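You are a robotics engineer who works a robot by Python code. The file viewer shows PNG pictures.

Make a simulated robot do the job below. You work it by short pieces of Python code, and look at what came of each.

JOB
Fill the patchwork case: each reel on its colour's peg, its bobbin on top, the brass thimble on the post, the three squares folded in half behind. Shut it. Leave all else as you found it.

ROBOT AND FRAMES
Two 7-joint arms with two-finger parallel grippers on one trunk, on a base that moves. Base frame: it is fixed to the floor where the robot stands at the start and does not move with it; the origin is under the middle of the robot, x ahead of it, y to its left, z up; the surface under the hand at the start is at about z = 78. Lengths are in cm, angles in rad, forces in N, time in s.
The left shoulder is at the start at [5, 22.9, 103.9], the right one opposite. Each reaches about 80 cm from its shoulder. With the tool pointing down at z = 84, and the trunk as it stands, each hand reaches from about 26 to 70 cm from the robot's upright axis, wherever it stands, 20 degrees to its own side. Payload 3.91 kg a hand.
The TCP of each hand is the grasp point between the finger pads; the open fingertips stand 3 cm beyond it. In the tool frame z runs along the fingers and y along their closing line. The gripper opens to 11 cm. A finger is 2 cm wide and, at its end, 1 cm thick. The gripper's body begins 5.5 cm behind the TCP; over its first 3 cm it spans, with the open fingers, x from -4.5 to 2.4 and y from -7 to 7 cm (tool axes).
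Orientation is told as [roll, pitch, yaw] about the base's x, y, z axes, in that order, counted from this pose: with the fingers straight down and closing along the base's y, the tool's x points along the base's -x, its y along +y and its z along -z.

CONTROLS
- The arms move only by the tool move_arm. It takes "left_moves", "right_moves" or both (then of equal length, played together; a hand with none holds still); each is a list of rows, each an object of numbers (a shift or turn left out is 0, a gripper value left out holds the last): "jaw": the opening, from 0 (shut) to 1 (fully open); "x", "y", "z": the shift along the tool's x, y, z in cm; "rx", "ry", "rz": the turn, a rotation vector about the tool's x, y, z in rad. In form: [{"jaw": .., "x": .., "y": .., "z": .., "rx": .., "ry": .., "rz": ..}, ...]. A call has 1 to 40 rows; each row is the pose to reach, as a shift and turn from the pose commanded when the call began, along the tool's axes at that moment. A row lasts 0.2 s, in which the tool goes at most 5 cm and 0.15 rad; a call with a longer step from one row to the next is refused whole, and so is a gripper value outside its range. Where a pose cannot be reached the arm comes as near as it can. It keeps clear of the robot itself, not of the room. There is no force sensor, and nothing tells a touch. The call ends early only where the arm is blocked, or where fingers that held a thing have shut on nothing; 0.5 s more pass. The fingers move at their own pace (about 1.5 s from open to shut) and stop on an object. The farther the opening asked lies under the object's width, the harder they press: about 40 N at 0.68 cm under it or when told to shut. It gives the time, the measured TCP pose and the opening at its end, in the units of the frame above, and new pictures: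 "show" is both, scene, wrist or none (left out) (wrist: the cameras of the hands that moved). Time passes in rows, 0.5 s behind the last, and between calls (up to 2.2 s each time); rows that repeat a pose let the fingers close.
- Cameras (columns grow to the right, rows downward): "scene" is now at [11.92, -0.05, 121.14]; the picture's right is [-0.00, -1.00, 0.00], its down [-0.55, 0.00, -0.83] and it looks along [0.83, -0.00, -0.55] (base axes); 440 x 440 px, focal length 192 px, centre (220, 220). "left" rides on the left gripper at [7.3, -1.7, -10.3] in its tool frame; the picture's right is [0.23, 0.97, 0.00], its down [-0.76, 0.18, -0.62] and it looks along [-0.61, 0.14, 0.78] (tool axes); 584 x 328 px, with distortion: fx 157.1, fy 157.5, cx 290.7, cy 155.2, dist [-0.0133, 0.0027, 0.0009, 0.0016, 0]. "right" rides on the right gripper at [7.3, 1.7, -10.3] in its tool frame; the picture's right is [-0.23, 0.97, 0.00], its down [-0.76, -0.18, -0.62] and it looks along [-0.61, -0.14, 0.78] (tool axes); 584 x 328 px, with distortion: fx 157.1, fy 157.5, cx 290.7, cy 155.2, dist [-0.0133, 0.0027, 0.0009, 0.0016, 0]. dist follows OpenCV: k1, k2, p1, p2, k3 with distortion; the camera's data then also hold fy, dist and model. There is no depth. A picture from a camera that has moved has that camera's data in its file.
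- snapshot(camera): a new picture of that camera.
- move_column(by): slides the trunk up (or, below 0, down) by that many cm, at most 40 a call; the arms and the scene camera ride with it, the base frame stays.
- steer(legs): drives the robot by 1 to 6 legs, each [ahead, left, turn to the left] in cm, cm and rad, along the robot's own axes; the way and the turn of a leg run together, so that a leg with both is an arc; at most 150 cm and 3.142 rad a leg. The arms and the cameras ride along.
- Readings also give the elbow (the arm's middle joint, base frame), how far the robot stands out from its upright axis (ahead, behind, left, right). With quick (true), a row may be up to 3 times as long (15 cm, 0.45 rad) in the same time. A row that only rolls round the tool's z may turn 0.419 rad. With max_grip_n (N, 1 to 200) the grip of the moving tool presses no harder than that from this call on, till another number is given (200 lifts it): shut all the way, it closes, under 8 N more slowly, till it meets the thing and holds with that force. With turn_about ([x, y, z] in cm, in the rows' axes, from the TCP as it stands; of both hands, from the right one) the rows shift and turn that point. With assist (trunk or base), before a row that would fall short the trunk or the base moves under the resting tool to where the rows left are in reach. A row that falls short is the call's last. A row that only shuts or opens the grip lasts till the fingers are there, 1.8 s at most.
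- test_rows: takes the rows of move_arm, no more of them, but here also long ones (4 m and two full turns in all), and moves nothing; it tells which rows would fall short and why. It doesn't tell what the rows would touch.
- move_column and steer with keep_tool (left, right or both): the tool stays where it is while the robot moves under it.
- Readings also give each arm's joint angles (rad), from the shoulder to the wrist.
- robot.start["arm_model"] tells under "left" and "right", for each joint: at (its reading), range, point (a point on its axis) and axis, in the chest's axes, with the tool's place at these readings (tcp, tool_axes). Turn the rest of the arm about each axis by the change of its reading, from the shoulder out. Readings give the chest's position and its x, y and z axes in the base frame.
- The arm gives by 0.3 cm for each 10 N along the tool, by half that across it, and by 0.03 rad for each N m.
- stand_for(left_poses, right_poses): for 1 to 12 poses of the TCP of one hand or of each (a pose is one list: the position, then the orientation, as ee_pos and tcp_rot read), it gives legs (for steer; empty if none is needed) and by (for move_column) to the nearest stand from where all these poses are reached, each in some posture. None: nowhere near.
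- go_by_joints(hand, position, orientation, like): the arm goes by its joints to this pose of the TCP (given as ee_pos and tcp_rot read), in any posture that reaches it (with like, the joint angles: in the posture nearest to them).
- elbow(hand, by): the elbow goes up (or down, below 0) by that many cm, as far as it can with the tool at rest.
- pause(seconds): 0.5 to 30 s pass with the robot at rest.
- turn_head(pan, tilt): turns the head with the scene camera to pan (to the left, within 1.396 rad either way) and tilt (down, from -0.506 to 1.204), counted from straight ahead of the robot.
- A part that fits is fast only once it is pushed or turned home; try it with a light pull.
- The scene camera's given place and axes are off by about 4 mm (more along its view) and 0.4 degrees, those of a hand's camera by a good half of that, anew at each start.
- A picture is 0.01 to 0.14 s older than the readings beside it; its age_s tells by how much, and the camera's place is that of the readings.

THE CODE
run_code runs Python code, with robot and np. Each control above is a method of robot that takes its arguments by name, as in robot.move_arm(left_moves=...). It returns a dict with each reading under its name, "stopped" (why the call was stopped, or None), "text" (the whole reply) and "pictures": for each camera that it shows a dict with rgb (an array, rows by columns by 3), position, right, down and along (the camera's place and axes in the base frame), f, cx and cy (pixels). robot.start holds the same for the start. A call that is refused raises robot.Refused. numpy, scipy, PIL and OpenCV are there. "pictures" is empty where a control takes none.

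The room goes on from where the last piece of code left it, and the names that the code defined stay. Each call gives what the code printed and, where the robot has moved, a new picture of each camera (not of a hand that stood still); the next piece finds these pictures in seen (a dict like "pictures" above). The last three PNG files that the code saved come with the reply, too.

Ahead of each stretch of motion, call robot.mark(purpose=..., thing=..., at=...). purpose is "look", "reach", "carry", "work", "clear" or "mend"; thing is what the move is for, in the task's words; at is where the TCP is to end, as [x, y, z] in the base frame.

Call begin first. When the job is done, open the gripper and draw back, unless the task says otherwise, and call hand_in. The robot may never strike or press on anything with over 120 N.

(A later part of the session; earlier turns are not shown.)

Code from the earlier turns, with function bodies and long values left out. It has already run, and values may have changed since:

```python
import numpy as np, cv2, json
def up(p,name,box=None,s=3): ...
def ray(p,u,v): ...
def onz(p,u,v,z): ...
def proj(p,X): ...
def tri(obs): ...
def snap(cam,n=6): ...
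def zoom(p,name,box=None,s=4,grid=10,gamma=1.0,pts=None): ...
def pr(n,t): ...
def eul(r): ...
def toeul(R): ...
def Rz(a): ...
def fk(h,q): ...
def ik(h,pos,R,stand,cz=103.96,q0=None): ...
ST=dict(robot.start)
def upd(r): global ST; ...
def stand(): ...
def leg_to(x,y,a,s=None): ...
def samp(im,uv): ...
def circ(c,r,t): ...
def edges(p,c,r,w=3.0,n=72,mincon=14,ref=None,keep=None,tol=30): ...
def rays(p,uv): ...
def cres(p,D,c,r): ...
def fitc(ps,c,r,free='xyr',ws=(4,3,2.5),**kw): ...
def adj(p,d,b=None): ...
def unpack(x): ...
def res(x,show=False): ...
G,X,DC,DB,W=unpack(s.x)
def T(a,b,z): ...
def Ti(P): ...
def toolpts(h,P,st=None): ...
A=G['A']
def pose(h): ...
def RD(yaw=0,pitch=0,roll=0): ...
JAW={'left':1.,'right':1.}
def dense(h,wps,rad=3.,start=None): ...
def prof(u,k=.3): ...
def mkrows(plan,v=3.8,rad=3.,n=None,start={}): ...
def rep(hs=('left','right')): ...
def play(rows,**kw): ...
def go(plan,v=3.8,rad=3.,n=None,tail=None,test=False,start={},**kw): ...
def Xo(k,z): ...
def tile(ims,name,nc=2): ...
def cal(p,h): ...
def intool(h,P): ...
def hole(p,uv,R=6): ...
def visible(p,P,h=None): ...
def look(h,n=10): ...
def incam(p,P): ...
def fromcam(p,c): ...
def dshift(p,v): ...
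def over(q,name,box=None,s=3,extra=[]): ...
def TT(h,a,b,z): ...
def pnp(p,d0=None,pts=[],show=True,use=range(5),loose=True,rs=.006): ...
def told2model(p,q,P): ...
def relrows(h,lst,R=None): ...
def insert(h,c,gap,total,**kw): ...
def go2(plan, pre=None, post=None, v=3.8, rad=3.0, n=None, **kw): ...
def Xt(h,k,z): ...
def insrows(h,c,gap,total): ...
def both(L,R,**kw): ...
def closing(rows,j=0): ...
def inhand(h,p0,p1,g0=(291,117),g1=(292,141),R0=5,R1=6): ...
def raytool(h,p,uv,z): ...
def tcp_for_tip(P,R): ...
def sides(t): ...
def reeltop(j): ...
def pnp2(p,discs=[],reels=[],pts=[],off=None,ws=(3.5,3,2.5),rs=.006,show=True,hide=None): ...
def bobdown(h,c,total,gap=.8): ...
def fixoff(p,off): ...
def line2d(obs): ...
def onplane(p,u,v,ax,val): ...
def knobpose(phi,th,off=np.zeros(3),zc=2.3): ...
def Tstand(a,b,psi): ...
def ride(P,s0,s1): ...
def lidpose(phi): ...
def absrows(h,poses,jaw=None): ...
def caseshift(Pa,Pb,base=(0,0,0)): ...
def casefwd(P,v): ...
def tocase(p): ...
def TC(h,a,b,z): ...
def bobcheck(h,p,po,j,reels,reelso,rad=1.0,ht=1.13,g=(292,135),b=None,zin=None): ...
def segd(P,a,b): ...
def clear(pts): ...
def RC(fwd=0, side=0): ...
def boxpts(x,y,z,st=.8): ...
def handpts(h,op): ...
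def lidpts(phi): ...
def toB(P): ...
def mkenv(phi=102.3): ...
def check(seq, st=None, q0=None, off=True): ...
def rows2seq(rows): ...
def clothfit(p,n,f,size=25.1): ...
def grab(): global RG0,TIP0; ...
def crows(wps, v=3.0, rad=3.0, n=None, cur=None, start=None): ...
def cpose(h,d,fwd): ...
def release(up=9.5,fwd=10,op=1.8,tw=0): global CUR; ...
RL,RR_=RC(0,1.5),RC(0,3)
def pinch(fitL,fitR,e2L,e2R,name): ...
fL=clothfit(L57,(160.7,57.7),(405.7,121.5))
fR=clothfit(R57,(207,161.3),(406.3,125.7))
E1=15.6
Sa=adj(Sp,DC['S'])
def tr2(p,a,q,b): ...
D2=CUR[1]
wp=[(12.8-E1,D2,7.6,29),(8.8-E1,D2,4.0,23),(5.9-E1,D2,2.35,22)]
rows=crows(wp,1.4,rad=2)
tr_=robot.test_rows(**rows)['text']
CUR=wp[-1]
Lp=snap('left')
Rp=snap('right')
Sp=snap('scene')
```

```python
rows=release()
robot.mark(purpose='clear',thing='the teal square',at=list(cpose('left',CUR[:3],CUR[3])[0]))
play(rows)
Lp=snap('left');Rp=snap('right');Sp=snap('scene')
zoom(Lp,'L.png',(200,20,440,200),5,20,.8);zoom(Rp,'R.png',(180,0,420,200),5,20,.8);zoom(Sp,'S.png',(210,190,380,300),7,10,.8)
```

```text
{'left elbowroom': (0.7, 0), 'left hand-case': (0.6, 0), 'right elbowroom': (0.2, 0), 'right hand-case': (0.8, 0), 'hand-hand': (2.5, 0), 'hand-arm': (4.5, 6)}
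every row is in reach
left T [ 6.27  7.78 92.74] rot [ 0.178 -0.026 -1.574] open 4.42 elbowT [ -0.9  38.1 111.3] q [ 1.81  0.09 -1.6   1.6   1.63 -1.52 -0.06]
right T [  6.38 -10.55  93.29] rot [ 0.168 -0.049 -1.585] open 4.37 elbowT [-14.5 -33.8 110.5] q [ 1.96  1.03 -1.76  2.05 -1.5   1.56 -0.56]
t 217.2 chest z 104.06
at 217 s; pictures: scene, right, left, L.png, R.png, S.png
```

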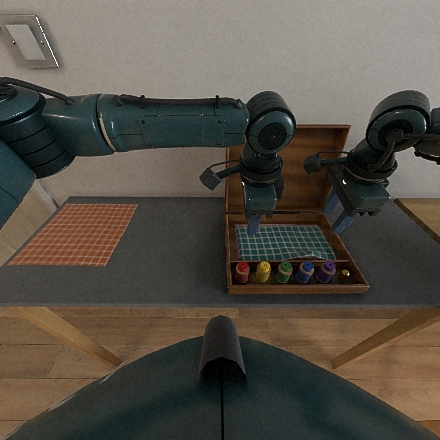

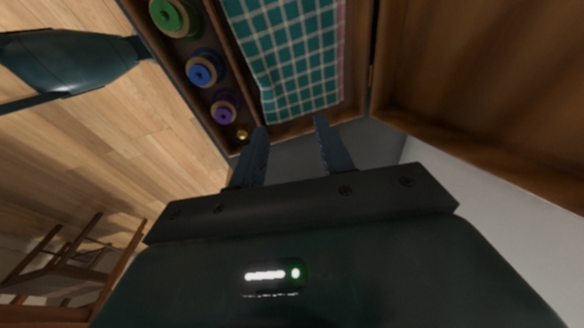

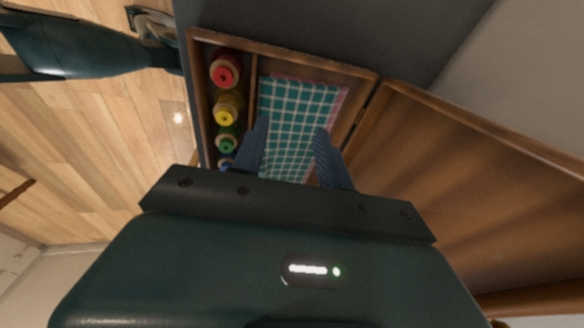

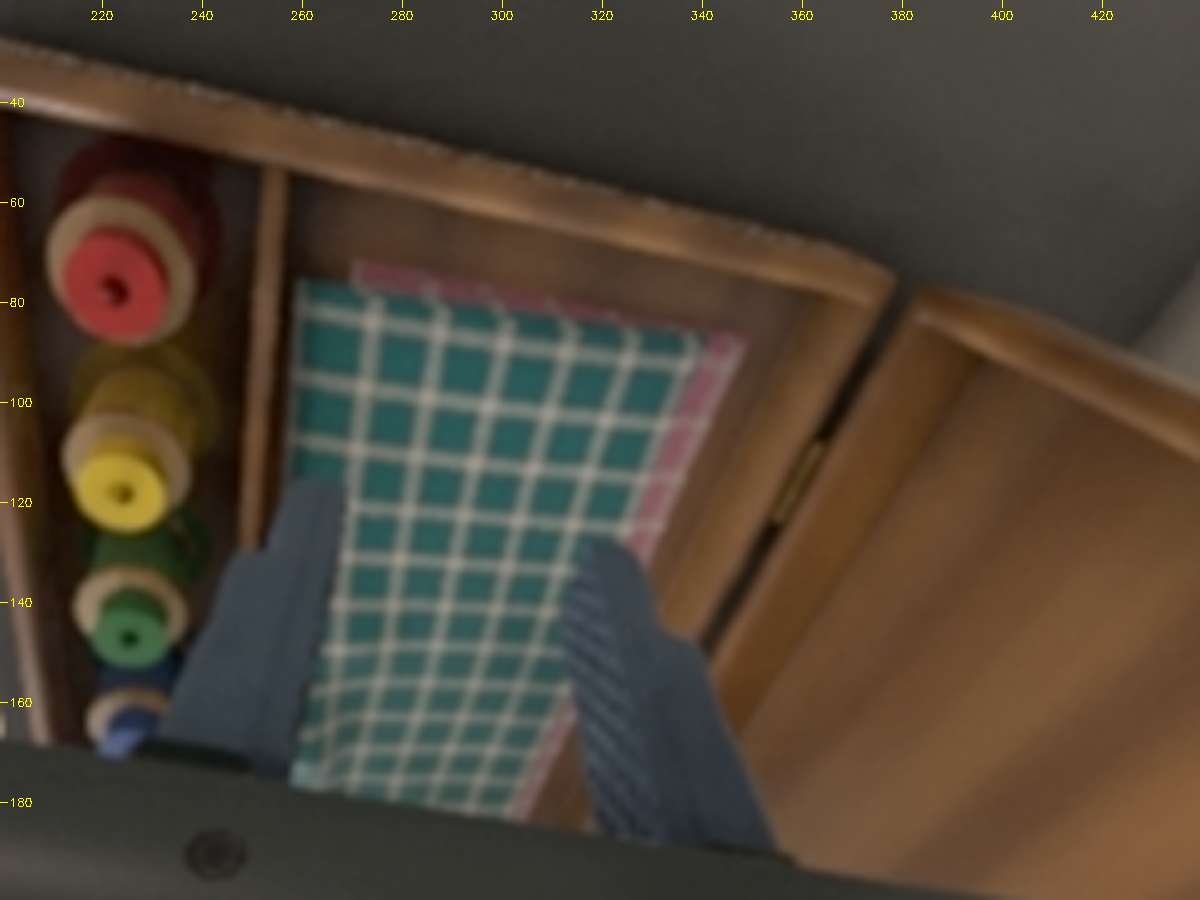

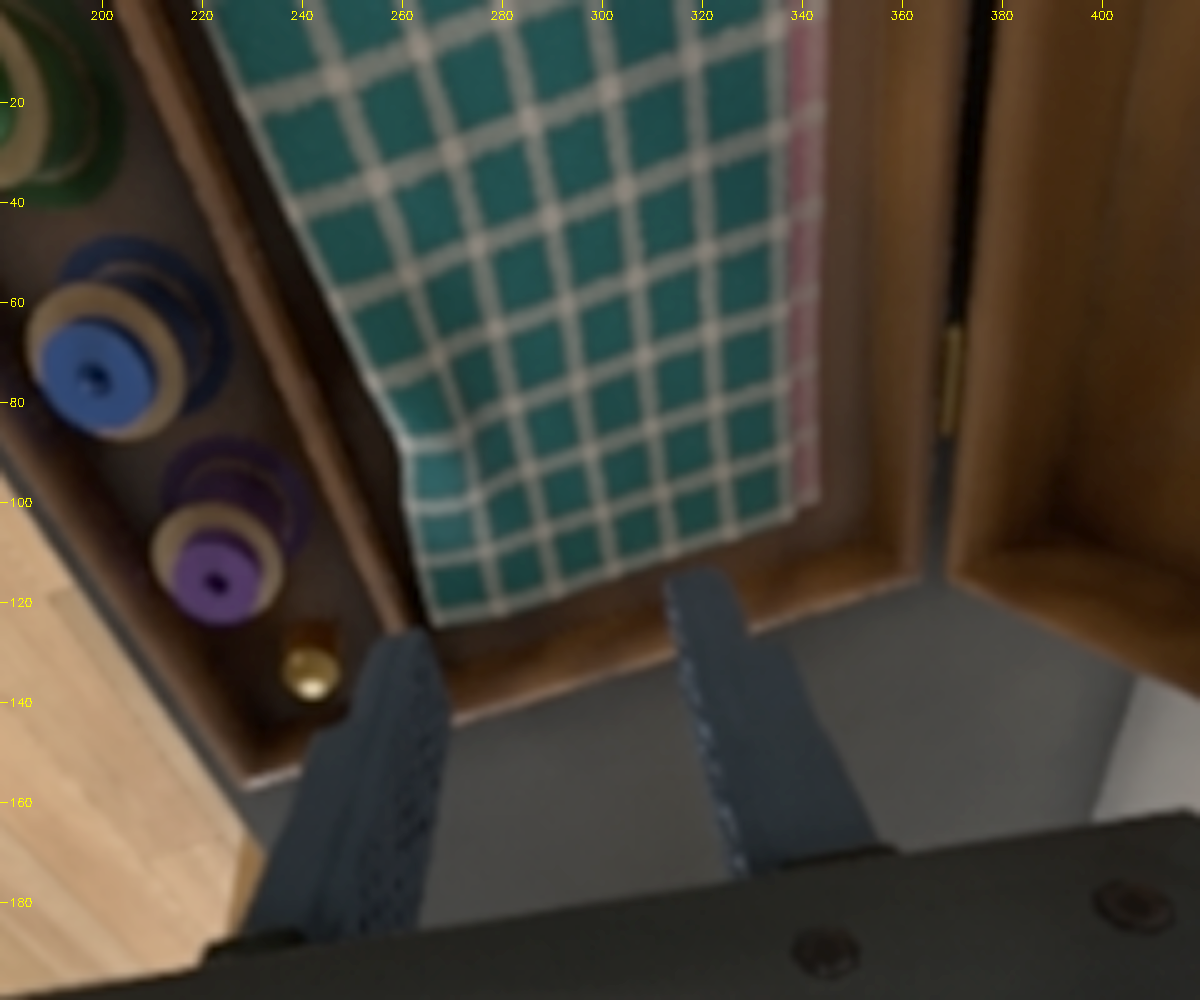

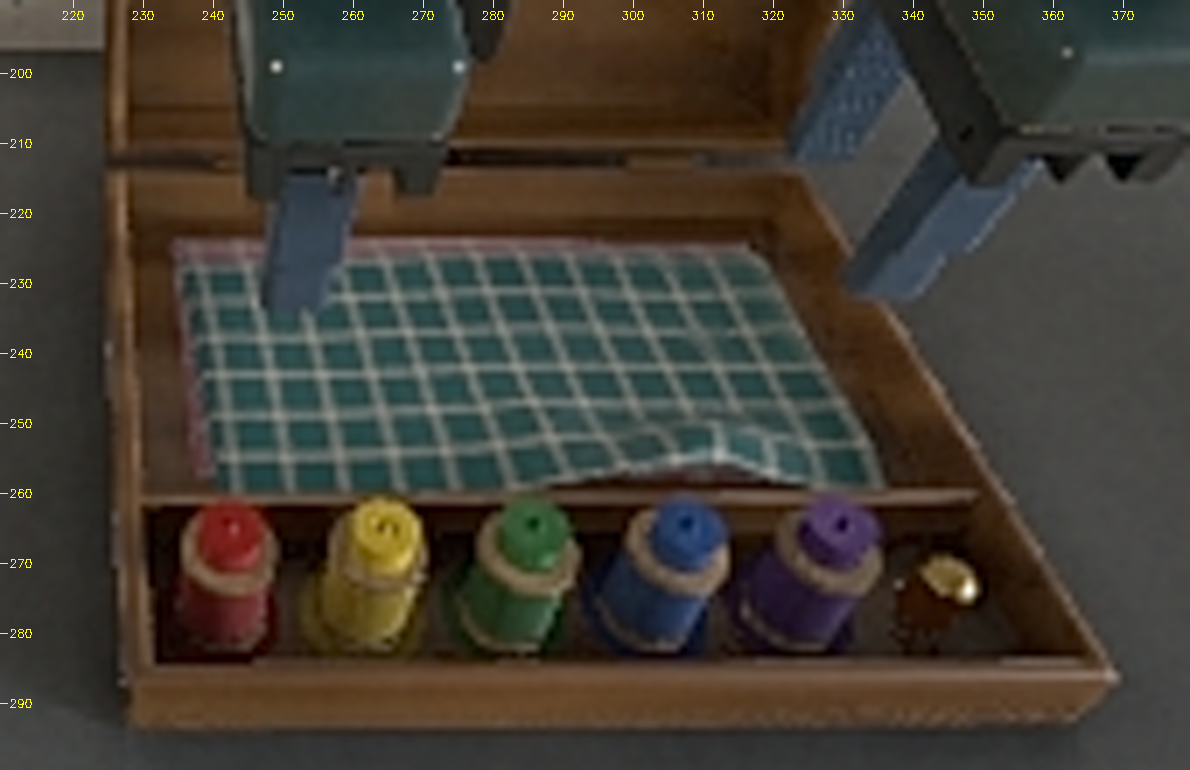

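```python
print(stand(),Ti([*stand()[:2],0]));print({k:v for k,v in ST.items() if 'stands' in k or 'out' in k});print(list(ST.keys()))
print(TIP0)
zoom(Sp,'S.png',(0,190,150,280),8,10,.8)
Sa=adj(Sp,DC['S'])
for q in[(7,265),(106,265.5),(137.5,205),(65,204)]: print(onplane(Sa,*q,2,78.3))
```

```text
[ 9.17       -6.25        0.13561779] [-36.05690959  14.50936677   0.        ]
{'stands out': [47.0, 30.0, 30.0, 55.0], "left joints allow a turn about the tool's z of": [2.793, -3.665], "right joints allow a turn about the tool's z of": [3.491, -2.443]}
['stopped', 'text', 't', 'left_ee_pos', 'left_tcp_rot', 'left_opening', 'left_joint angles', 'left_elbow', 'right_ee_pos', 'right_tcp_rot', 'right_opening', 'right_joint angles', 'right_elbow', 'trunk travel left (down, up)', 'robot x, y, heading', 'stands out', 'chest position', 'chest axes', 'head pan, tilt', 'pictures', 'arm_model', "left joints allow a turn about the tool's z of", "right joints allow a turn about the tool's z of"]
{'left': array([15.67581705, 37.54018126, 77.92108742]), 'right': array([15.33257285, 19.27863107, 78.48331289])}
[ 3.19 68.08 78.3 ]
[ 3.1  43.08 78.3 ]
[27.6  42.84 78.3 ]
[28.05 68.12 78.3 ]
at 217 s; pictures: S.png
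```

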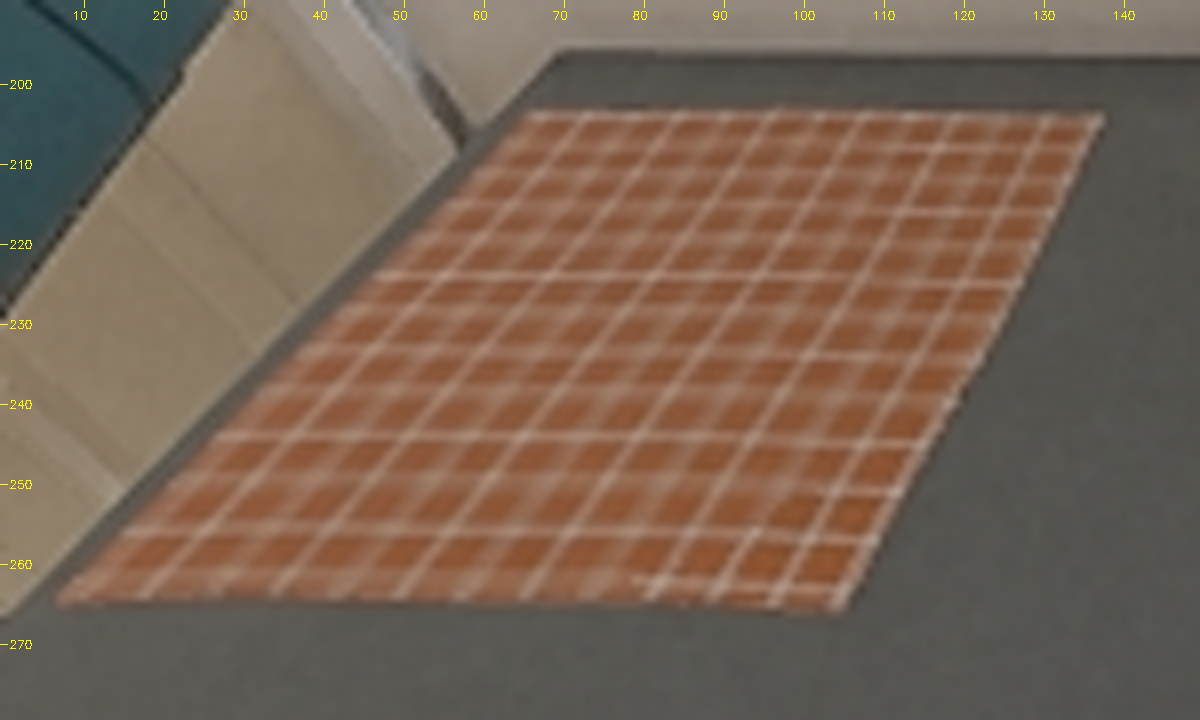

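```python
pts=[T(-36+a,14.5+b,z) for a,b in[(30,30),(30,-30),(-30,30),(-30,-30),(30,0),(0,30),(-30,0),(0,0)] for z in(10,)]
print(proj(Lp,pts).round(0))
zoom(Lp,'L.png',(60,0,240,120),6,10,.7,pts=proj(Lp,pts))
zoom(Sp,'S.png',(0,250,440,440),3,20,.7,pts=proj(Sa,[T(-3.7,67,0),T(-6,72,0),T(-6,44.5,0),T(-3.7,67,70)]))
def hoverO(): return {'left':[(tcp_for_tip(T(15.6,65.5,80.6),RL),RL,.4)],'right':[(tcp_for_tip(T(15.6,47.3,81.2),RR_),RR_,.4)]}
for s in[(-36,42,0),(-37,42,0),(-38,42,0),(-36,34,0),(-37,34,0.1),(-36,30,.3),(-38,50,0)]:
    print(s,end=' ');q=check(hoverO(),Tstand(*s));print({h:q[h].round(2) for h in q})
```

```text
[[ 235. -121.]
 [ 233.   83.]
 [-237. -464.]
 [  90.   59.]
 [ 234.   10.]
 [ 101. -200.]
 [  33.  -50.]
 [ 149.  -14.]]
(-36, 42, 0) {'left elbowroom': (1.0, 0), 'right elbowroom': (1.5, 0), 'hand-hand': (2.4, 0), 'hand-arm': (4.3, 0)}
{'left': array([ 1.63,  0.77, -1.7 ,  1.54,  1.63, -1.46, -0.82]), 'right': array([ 1.65, -0.06, -1.74,  1.03, -1.43,  1.51, -0.49])}
(-37, 42, 0) {'left elbowroom': (1.0, 0), 'right elbowroom': (1.6, 0), 'hand-hand': (2.4, 0), 'hand-arm': (4.3, 0)}
{'left': array([ 1.62,  0.75, -1.7 ,  1.49,  1.64, -1.47, -0.84]), 'right': array([ 1.64, -0.09, -1.74,  0.96, -1.44,  1.51, -0.53])}
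(-38, 42, 0) {'left elbowroom': (1.1, 0), 'right elbowroom': (1.6, 0), 'hand-hand': (2.4, 0), 'hand-arm': (4.3, 0)}
{'left': array([ 1.62,  0.72, -1.69,  1.43,  1.64, -1.47, -0.87]), 'right': array([ 1.64, -0.11, -1.74,  0.89, -1.44,  1.52, -0.58])}
(-36, 34, 0) {'left elbowroom': (1.0, 0), 'right -ikerr': (-0.2, 0), 'right elbowroom': (1.9, 0), 'hand-hand': (2.4, 0), 'hand-arm': (4.3, 0)}
{'left': array([ 1.63,  0.92, -1.71,  1.49,  1.64, -1.47, -1.01]), 'right': array([ 1.55, -0.38, -1.57,  0.6 , -1.61,  1.6 , -0.59])}
(-37, 34, 0.1) {'left elbowroom': (1.2, 0), 'right elbowroom': (1.8, 0), 'hand-hand': (2.4, 0), 'hand-arm': (4.3, 0)}
{'left': array([ 1.61,  0.72, -1.68,  1.32,  1.64, -1.48, -1.08]), 'right': array([ 1.62, -0.22, -1.74,  0.74, -1.43,  1.53, -0.52])}
(-36, 30, 0.3) {'left elbowroom': (1.5, 0), 'right elbowroom': (1.5, 0), 'hand-hand': (2.4, 0), 'hand-arm': (4.3, 0)}
{'left': array([ 1.58,  0.44, -1.65,  1.03,  1.65, -1.5 , -1.28]), 'right': array([ 1.65, -0.  , -1.75,  0.97, -1.42,  1.51, -0.31])}
(-38, 50, 0) {'left elbowroom': (1.1, 0), 'right elbowroom': (1.3, 0), 'hand-hand': (2.4, 0), 'hand-arm': (4.3, 0)}
{'left': array([ 1.61,  0.55, -1.68,  1.41,  1.64, -1.47, -0.72]), 'right': array([ 1.66,  0.15, -1.76,  1.17, -1.45,  1.49, -0.57])}
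at 217 s; pictures: L.png, S.png
```

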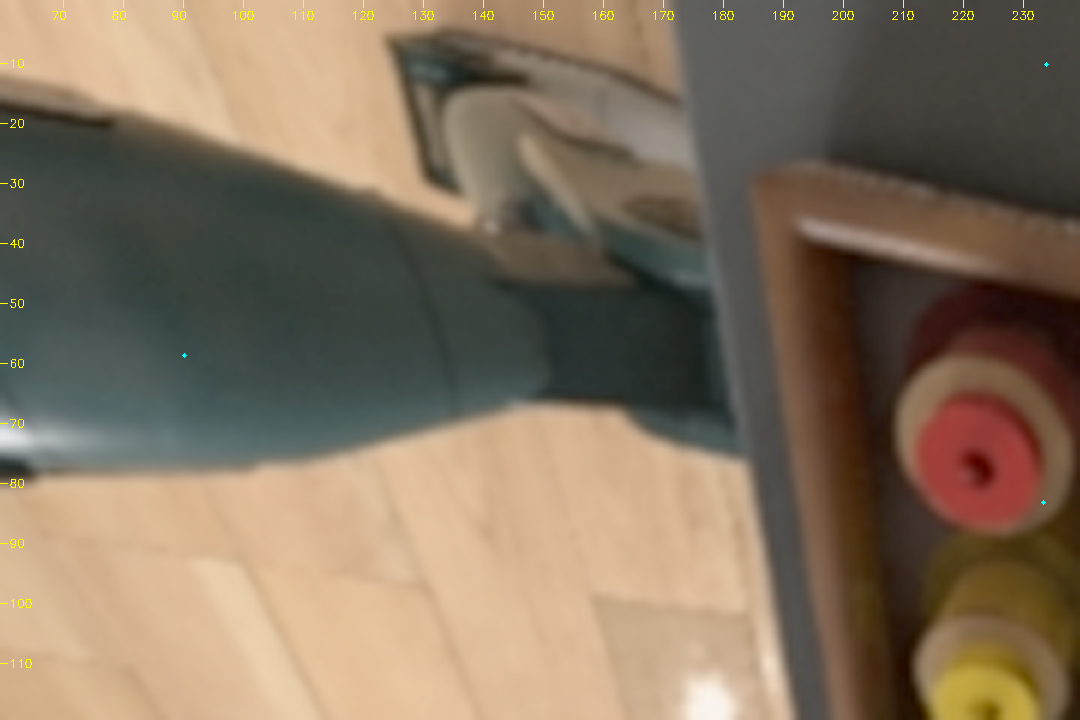

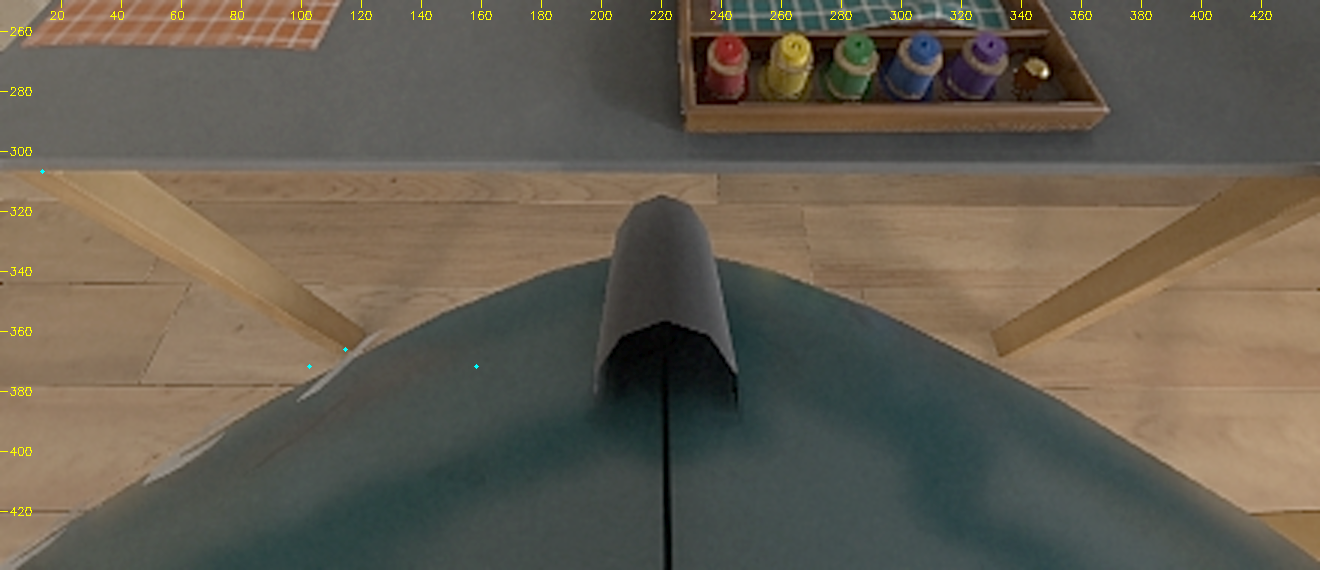

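```python
print(onplane(Lp,124,5,2,8),onplane(Lp,130,30,2,8),onplane(Lp,172,16,2,10))
st=Tstand(-37.5,41,0)
robot.mark(purpose='reach',thing="the orange square's middle line",at=list(hoverO()['left'][0][0]))
r=upd(robot.steer(legs=[leg_to(*st)]));print(r['stopped'],Ti([*stand()[:2],0]),stand()[2]-A);rep(['left','right'])
Sp=snap('scene');Sa=adj(Sp,DC['S'])
zoom(Sp,'S.png',None,3,20,.8,pts=proj(Sa,[T(3.1,68.1,78.3),T(3.1,43.1,78.3),T(28.1,43,78.3),T(28.1,68.1,78.3)]))
```

```text
[-47.27   6.57   8.  ] [-48.03  -1.51   8.  ] [-30.13   7.15  10.  ]
None [-37.44763729  40.76747745   0.        ] -0.00229024825968413
left T [ 4.83 33.84 92.73] rot [ 0.18  -0.026 -1.578] open 4.42 elbowT [ -2.2  64.2 111.3] q [ 1.81  0.09 -1.6   1.6   1.63 -1.52 -0.06]
right T [ 4.84 15.54 93.26] rot [ 0.169 -0.049 -1.589] open 4.37 elbowT [-16.   -7.7 110.5] q [ 1.96  1.03 -1.77  2.05 -1.5   1.56 -0.55]
at 220 s; pictures: scene, right, left, S.png
```

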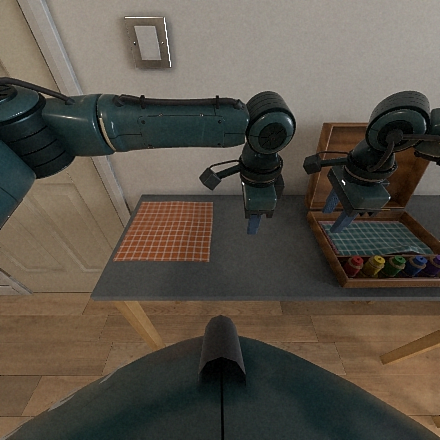

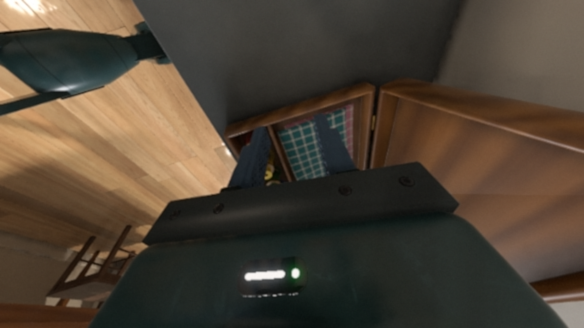

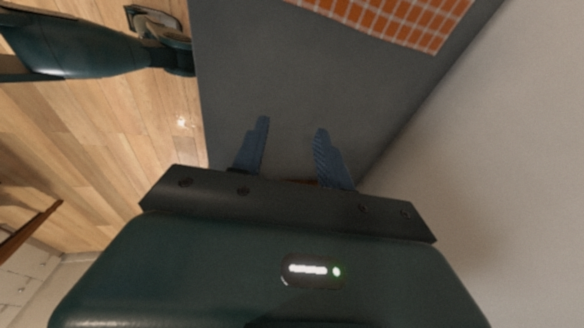

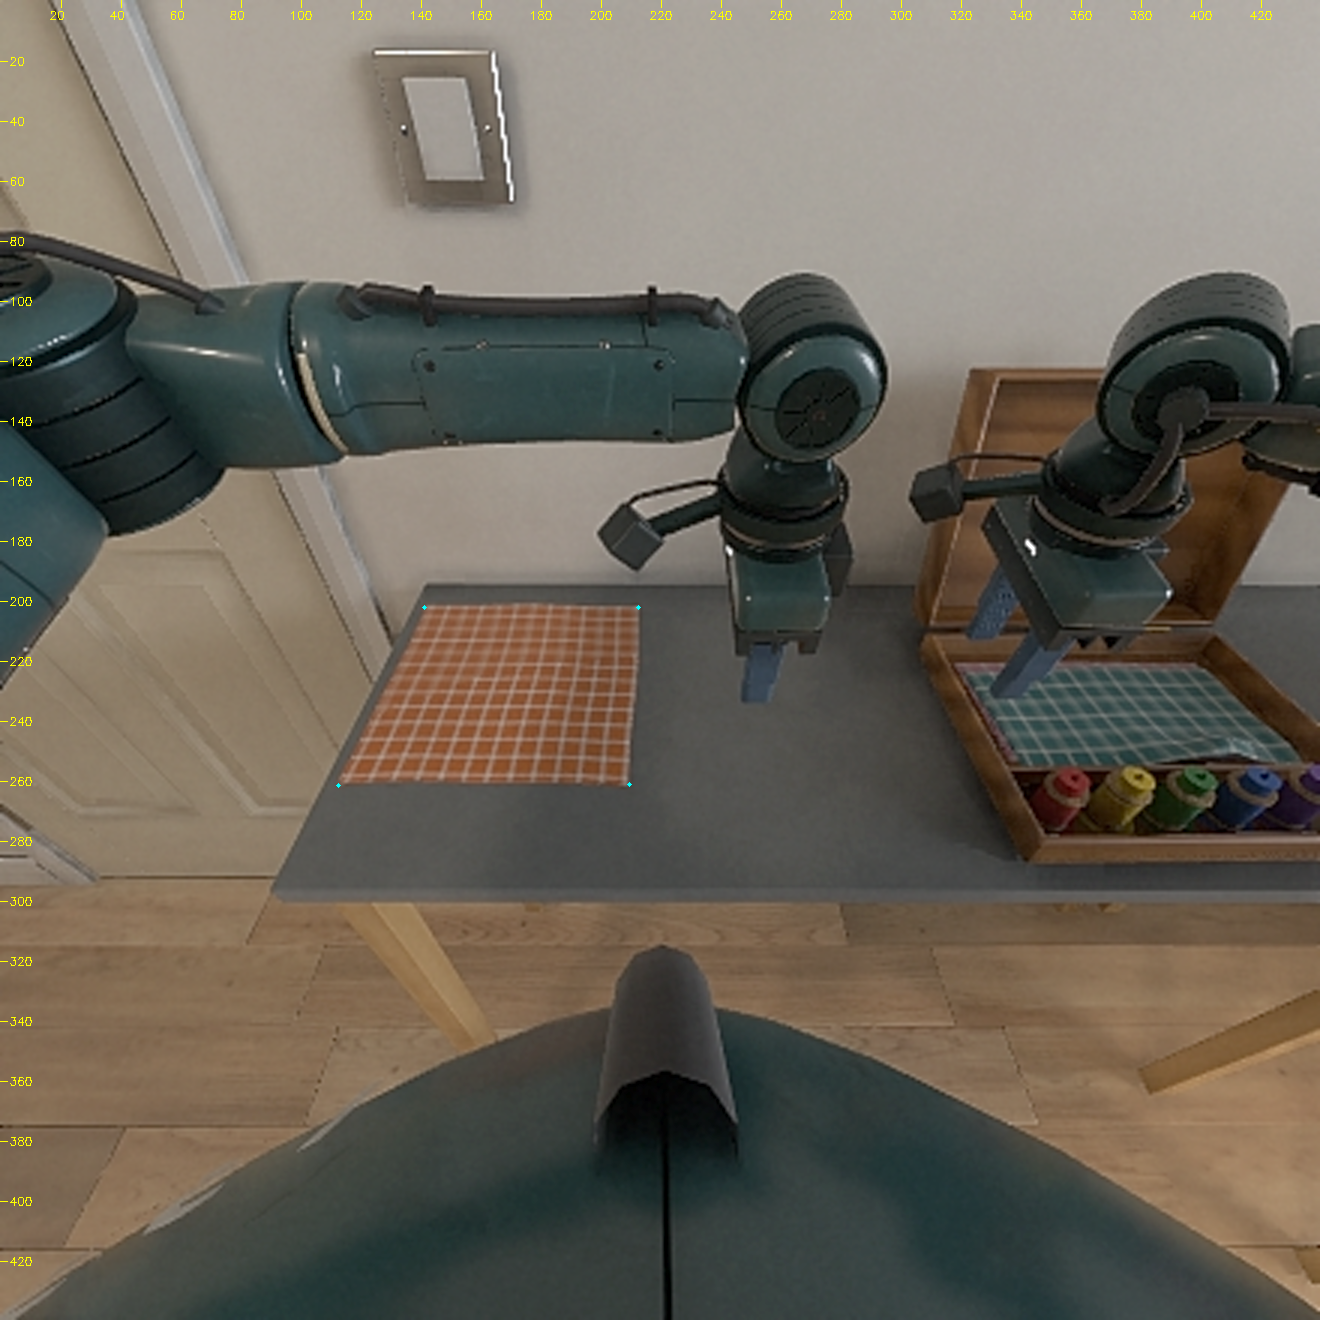

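```python
E2L,E2R=65.5,46.4
pl,pr=tcp_for_tip(T(15.6,E2L,80.6),RL),tcp_for_tip(T(15.6,E2R,81.2),RR_)
plan={'left':[(pl+Rz(A)@[-2,-7,5],RL,.4),(pl,RL,.4)],'right':[(pr+Rz(A)@[-2,-7,5],RR_,.4),(pr,RR_,.4)]}
rows=mkrows(plan,3.6,4)
check(rows2seq(rows));tr_=robot.test_rows(**rows)['text'];print(tr_,len(rows['left_moves']))
assert 'every row' in tr_
robot.mark(purpose='reach',thing="the orange square's middle line",at=list(pl))
play(rows)
Lp=snap('left');Rp=snap('right')
zoom(Lp,'L.png',(120,20,460,200),4,20,.8);zoom(Rp,'R.png',(140,20,480,200),4,20,.8)
```

```text
{'left elbowroom': (0.8, 4), 'right elbowroom': (0.5, 1), 'hand-hand': (2.6, 1), 'hand-arm': (4.5, 0)}
every row is in reach 15
left T [15.6  65.59 83.57] rot [ 0.    -0.026 -1.573] open 4.42 elbowT [ -8.7  83.7 104.5] q [ 1.6   0.77 -1.66  1.46  1.62 -1.49 -0.88]
right T [15.62 46.62 84.16] rot [ 0.002 -0.054 -1.573] open 4.37 elbowT [ -2.1  23.4 106.1] q [ 1.65 -0.12 -1.76  0.91 -1.41  1.5  -0.56]
t 223.9 chest z 104.06
at 224 s; pictures: scene, right, left, L.png, R.png
```

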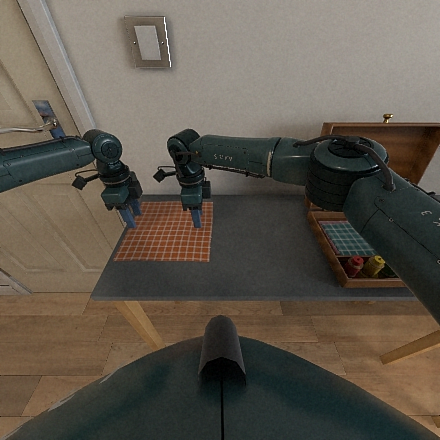

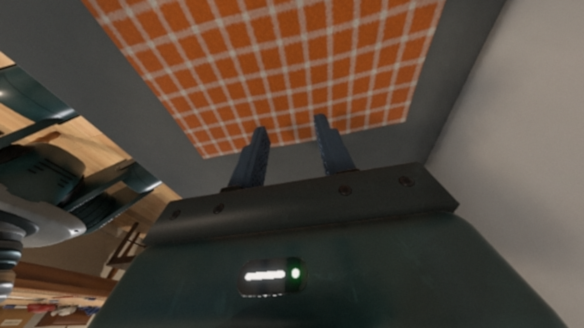

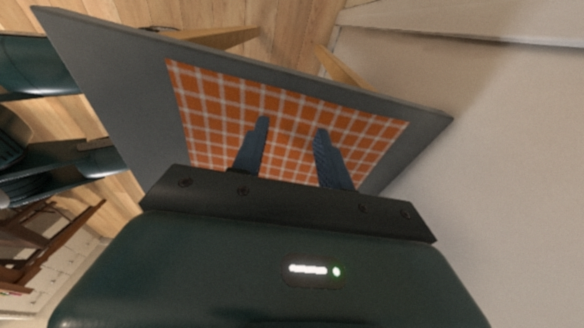

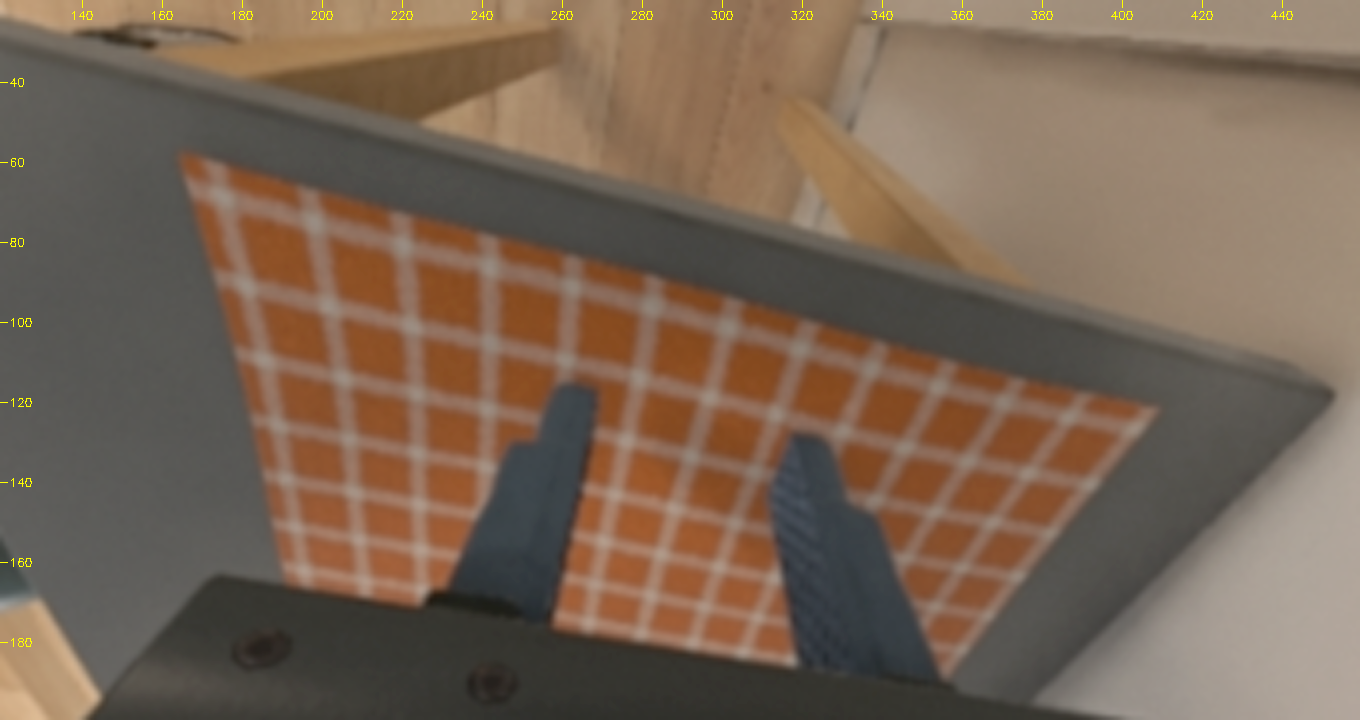

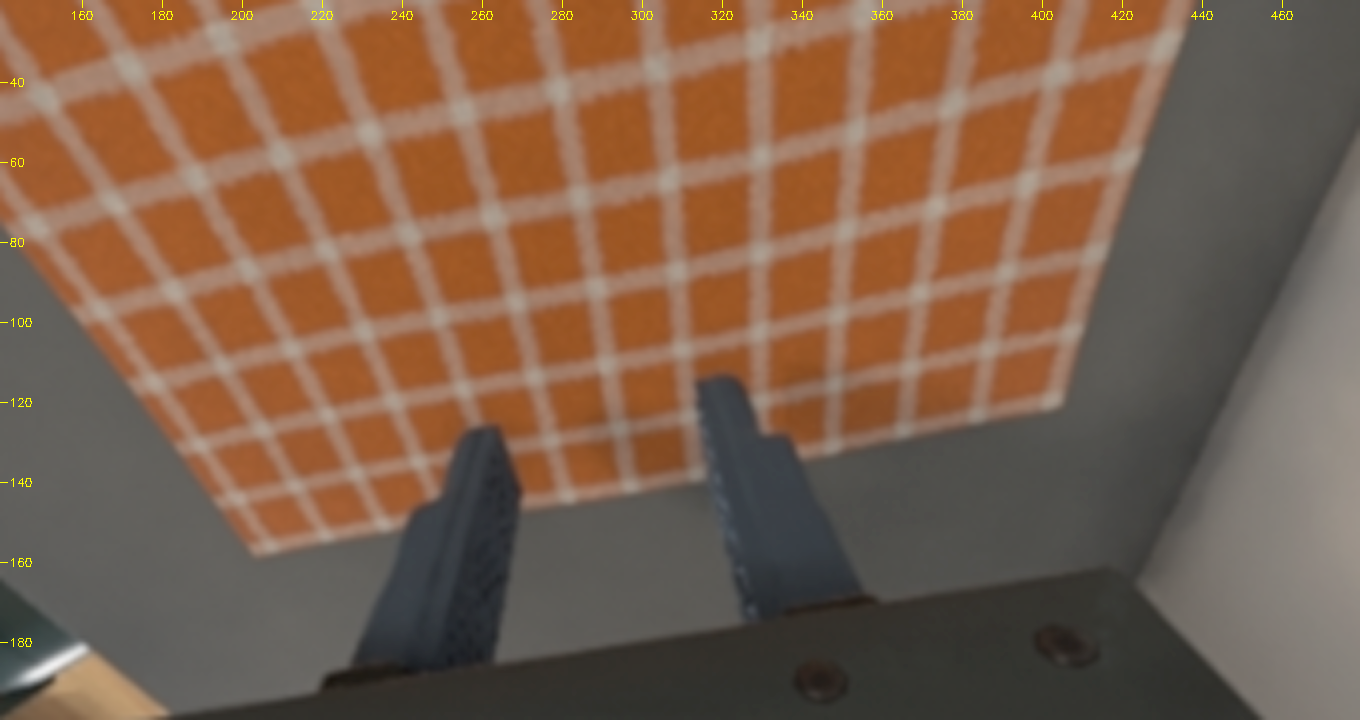

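```python
tile([zoom(Lp,None,(152,45,182,75),14,5),zoom(Lp,None,(392,107,422,137),14,5),zoom(Rp,None,(190,143,220,173),14,5),zoom(Rp,None,(390,106,420,136),14,5)],'C.png')
print('prev',fL,fR)
fL2=clothfit(Lp,(164,56.8),(409.7,121.2));fR2=clothfit(Rp,(202.3,158.3),(405,120.8))
```

```text
prev (np.float64(77.39886245227396), array([15.63 , 40.205, 77.4  ])) (np.float64(78.22230537464527), array([15.33 , 14.925, 78.22 ]))
z 77.85 [ 3.45 68.64 77.85] [28.55 68.13 77.85] mid [16.   68.38 77.85]
z 78.54 [ 2.92 43.41 78.54] [28.01 43.03 78.54] mid [15.46 43.22 78.54]
at 224 s; pictures: C.png
```

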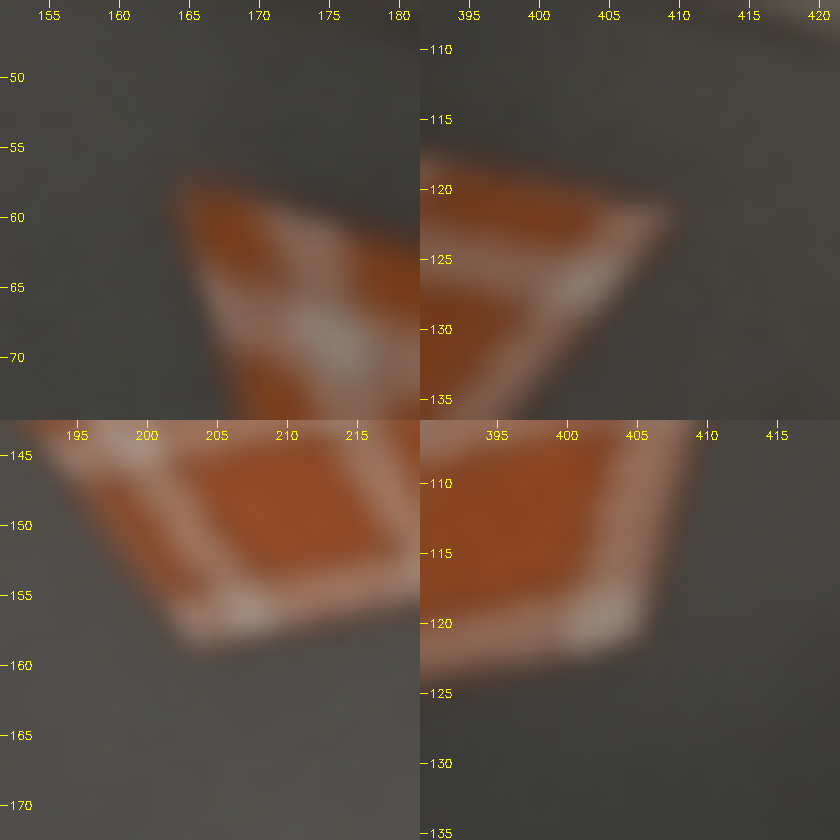

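```python
fL2=clothfit(Lp,(163.5,56.8),(410.2,121));fR2=clothfit(Rp,(202.8,159),(405.5,121.3))
fL=(77.47,fL2[1]);fR=(78.22,fR2[1])
PR=pinch(fL,fR,65.7,46.5,'orange');print(PR);grab()
Lp=snap('left');Rp=snap('right')
zoom(Lp,'L.png',(120,20,460,200),4,20,.8);zoom(Rp,'R.png',(140,20,480,200),4,20,.8)
```

```text
z 77.9 [ 3.44 68.65 77.9 ] [28.54 68.18 77.9 ] mid [15.99 68.42 77.9 ]
z 78.59 [ 2.95 43.31 78.59] [28.05 42.98 78.59] mid [15.5  43.14 78.59]
left T [16.03 65.69 80.94] rot [ 0.002 -0.026 -1.573] open 4.42 elbowT [ -8.3  83.4 103.7] q [ 1.57  0.75 -1.7   1.43  1.61 -1.42 -0.9 ]
right T [15.54 46.56 81.47] rot [ 0.004 -0.054 -1.573] open 4.37 elbowT [ -1.9  23.5 104.6] q [ 1.61 -0.12 -1.79  0.91 -1.44  1.46 -0.56]
t 225.1 chest z 103.99
short by 0.19102802507332228 0.1241113957362785
left T [15.98 65.66 80.92] rot [ 0.005 -0.023 -1.567] open 0.21 elbowT [ -8.4  83.4 103.7] q [ 1.57  0.75 -1.7   1.44  1.6  -1.42 -0.88]
right T [15.53 46.56 81.44] rot [-0.005 -0.047 -1.566] open 0.0 elbowT [ -1.9  23.5 104.5] q [ 1.6  -0.12 -1.78  0.9  -1.43  1.47 -0.57]
t 228.3 chest z 103.98
(np.float64(0.19102802507332228), np.float64(0.1241113957362785))
{'left': array([15.99266355, 65.59553377, 77.92083096]), 'right': array([15.51924356, 46.42285801, 78.44335035])}
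at 228 s; pictures: scene, right, left, L.png, R.png
```

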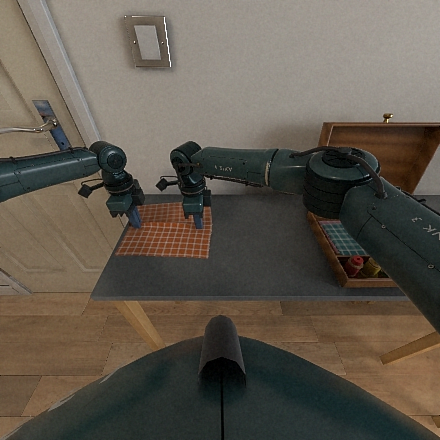

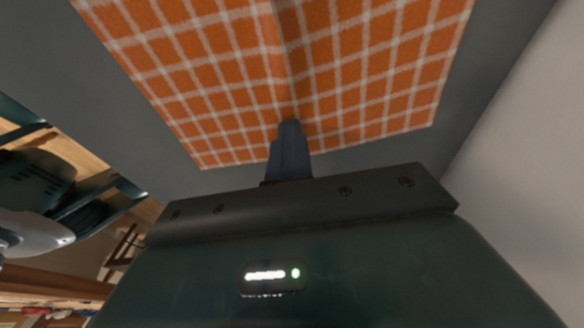

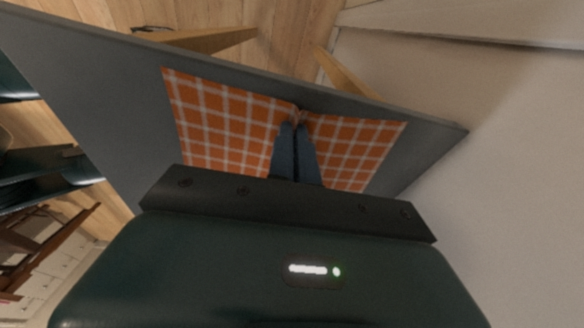

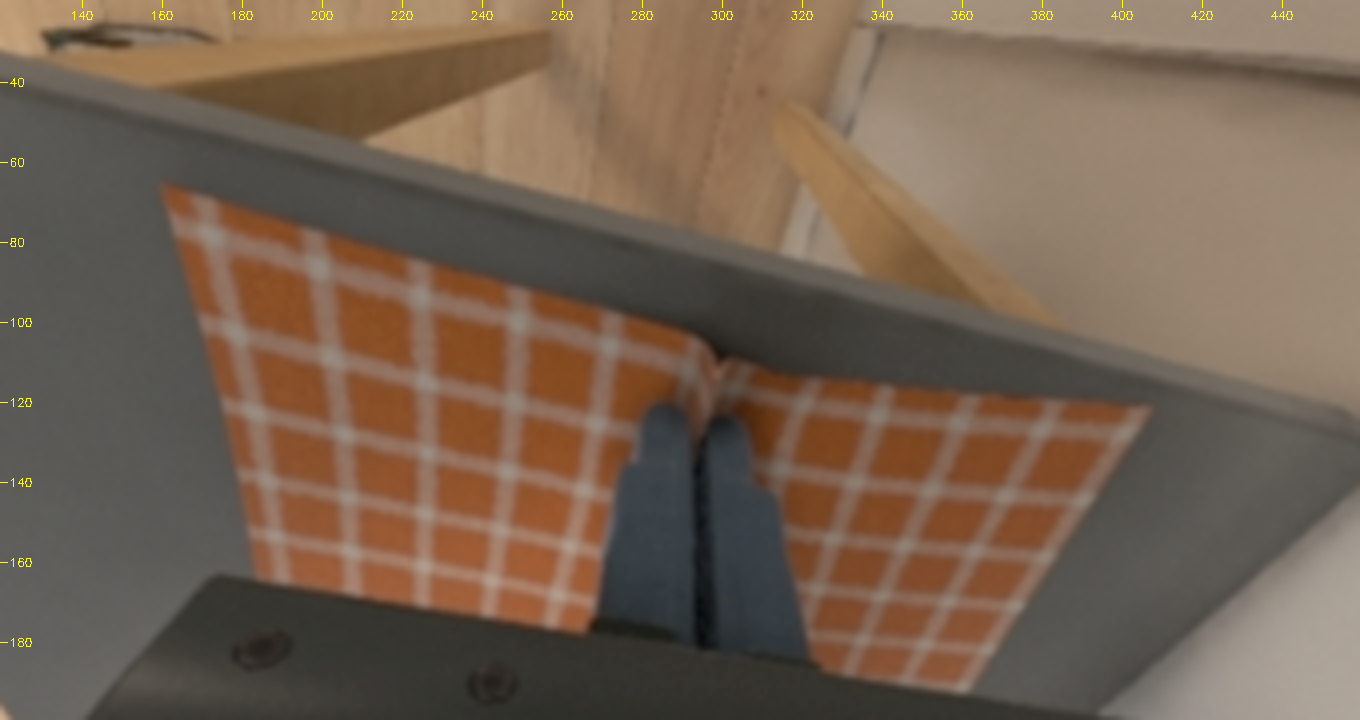

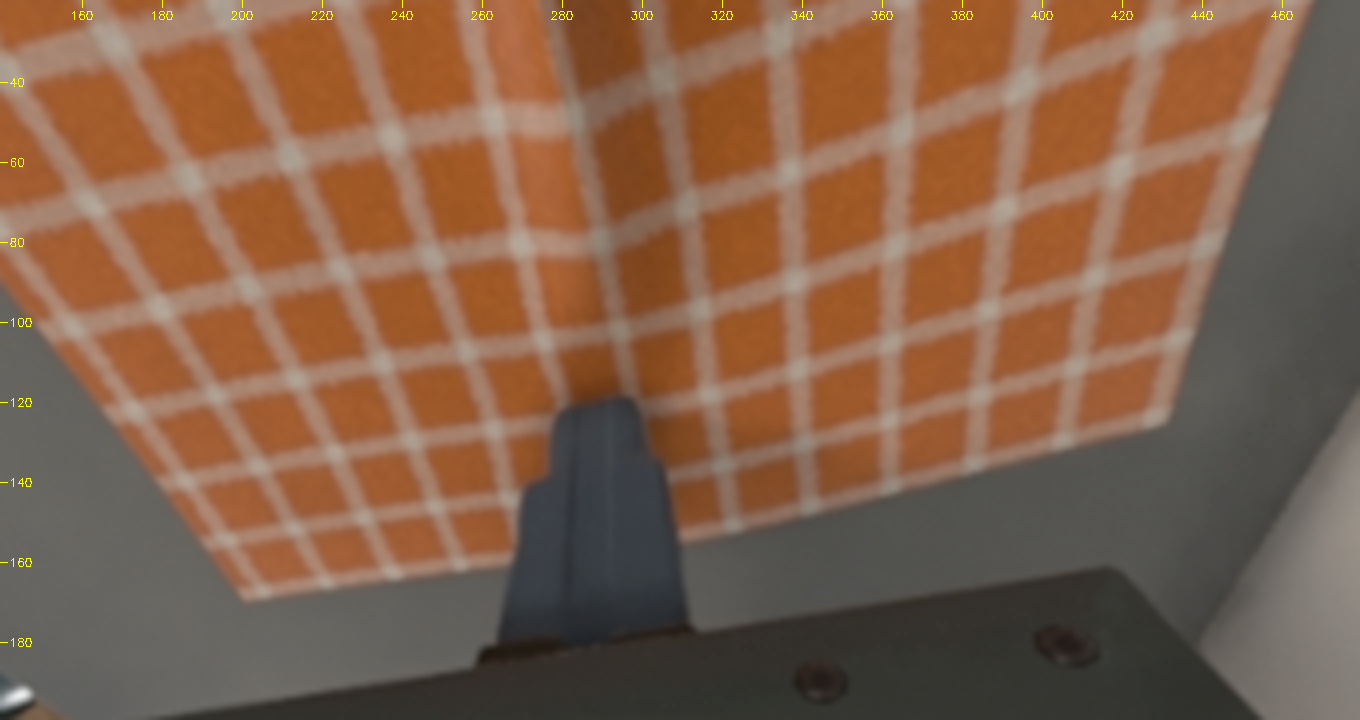

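```python
for z in(78.22,78.4):
    a=onplane(Rp,200,169.7,2,z);b=onplane(Rp,431.8,125,2,z);print(z,a,b,(a+b)/2,np.linalg.norm(a-b))
print([onplane(Rp,u,v,2,78.3) for u,v in[(295,102),(290,80),(276,104),(314,97)]])
print(Ti(pose('right')[0]),JAW)
```

```text
78.22 [ 3.61 43.36 78.22] [28.84 43.81 78.22] [16.225 43.585 78.22 ] 25.23401276055792
78.4 [ 3.8  43.51 78.4 ] [28.68 43.96 78.4 ] [16.24  43.735 78.4  ] 24.884069200996848
[array([16.52, 48.97, 78.3 ]), array([16.5 , 50.78, 78.3 ]), array([14.89, 49.17, 78.3 ]), array([18.15, 49.03, 78.3 ])]
[15.53361921 46.56386939 81.44      ] {'left': 0.0, 'right': 0.0}
at 228 s; pictures: none, as the robot has not moved
```

```python
print('left corners',onplane(Lp,159.7,65.2,2,77.6),onplane(Lp,408.5,121,2,77.6))
# white-line crossings along the second line from the right edge, refined by local brightness centroid
g=Rp['rgb'][...,2].astype(float);g=cv2.GaussianBlur(g,(0,0),1.2)
def ref(u,v,r=3):
    for _ in range(3):
        U,V=int(round(u)),int(round(v));w=g[V-r:V+r+1,U-r:U+r+1];w=np.clip(w-np.percentile(w,55),0,None)**2
        yy,xx=np.mgrid[V-r:V+r+1,U-r:U+r+1];u,v=(w*xx).sum()/w.sum(),(w*yy).sum()/w.sum()
    return u,v
row=[(0,196,155),(1,213,152),(2,231,149),(3,248,146),(7,320,136),(8,341,131),(9,362,125),(10,385,119),(11,409,112)]
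row2=[(0,186,140),(1,204,136.5),(2,223,133),(3,243,130),(4,263,127),(7,317,119),(8,339,112.5),(9,362,105),(10,387,97),(11,413,89)]
for rw in(row,row2):
    P=np.array([[i,*onplane(Rp,*ref(u,v),2,78.3)] for i,u,v in rw]);print(P[:,:3].round(2).tolist());print('steps',(np.diff(P[:,1])/np.diff(P[:,0])).round(3))
```

```text
left corners [ 4.94 68.73 77.6 ] [26.61 69.02 77.6 ]
[[0.0, 4.71, 45.67], [1.0, 6.75, 45.6], [2.0, 8.78, 45.53], [3.0, 10.79, 45.43], [7.0, 18.27, 45.03], [8.0, 20.27, 45.23], [9.0, 22.24, 45.41], [10.0, 24.24, 45.63], [11.0, 26.22, 45.9]]
steps [2.04 2.03 2.01 1.87 2.   1.97 2.   1.98]
[[0.0, 4.9, 47.66], [1.0, 6.96, 47.63], [2.0, 9.01, 47.54], [3.0, 11.02, 47.44], [4.0, 13.05, 47.27], [7.0, 18.18, 47.03], [8.0, 20.17, 47.2], [9.0, 22.13, 47.39], [10.0, 24.11, 47.67], [11.0, 26.11, 47.91]]
steps [2.06 2.05 2.01 2.03 1.71 1.99 1.96 1.98 2.  ]
at 228 s; pictures: none, as the robot has not moved
```

```python
RR2=RC(-.6,3)
tgt=tcp_for_tip(T(16.3,47.65,78.22),RR2);p0,R0_=pose('right')
robot.mark(purpose='mend',thing="the orange square's middle line, pinched again with the right hand",at=list(tgt))
up=tgt+[0,0,1.3]
ps=[(p0+[0,0,.8],R0_,0),(up,RR2,.2),(up,RR2,.4),(up,RR2,.4),(tgt+[0,0,.6],RR2,.4),(tgt+[0,0,.2],RR2,.4),(tgt,RR2,.4)]
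rows={'right_moves':absrows('right',ps)};check(rows2seq(rows))
play(rows)
sr=(pose('right')[0]-tgt)[2];print('short',sr)
Rq=snap('right');zoom(Rq,'R0.png',(140,20,480,200),4,20,.8)
```

```text
{'left elbowroom': (1.1, 6), 'right elbowroom': (1.6, 0), 'hand-hand': (2.1, 6), 'hand-arm': (3.5, 1)}
right T [16.36 47.83 81.44] rot [-0.007 -0.056 -1.573] open 4.42 elbowT [ -2.5  25.9 104.1] q [ 1.59 -0.2  -1.78  0.76 -1.43  1.48 -0.62]
t 230.3 chest z 104.0
short 0.22427566220930828
at 230 s; pictures: scene, right, R0.png
```

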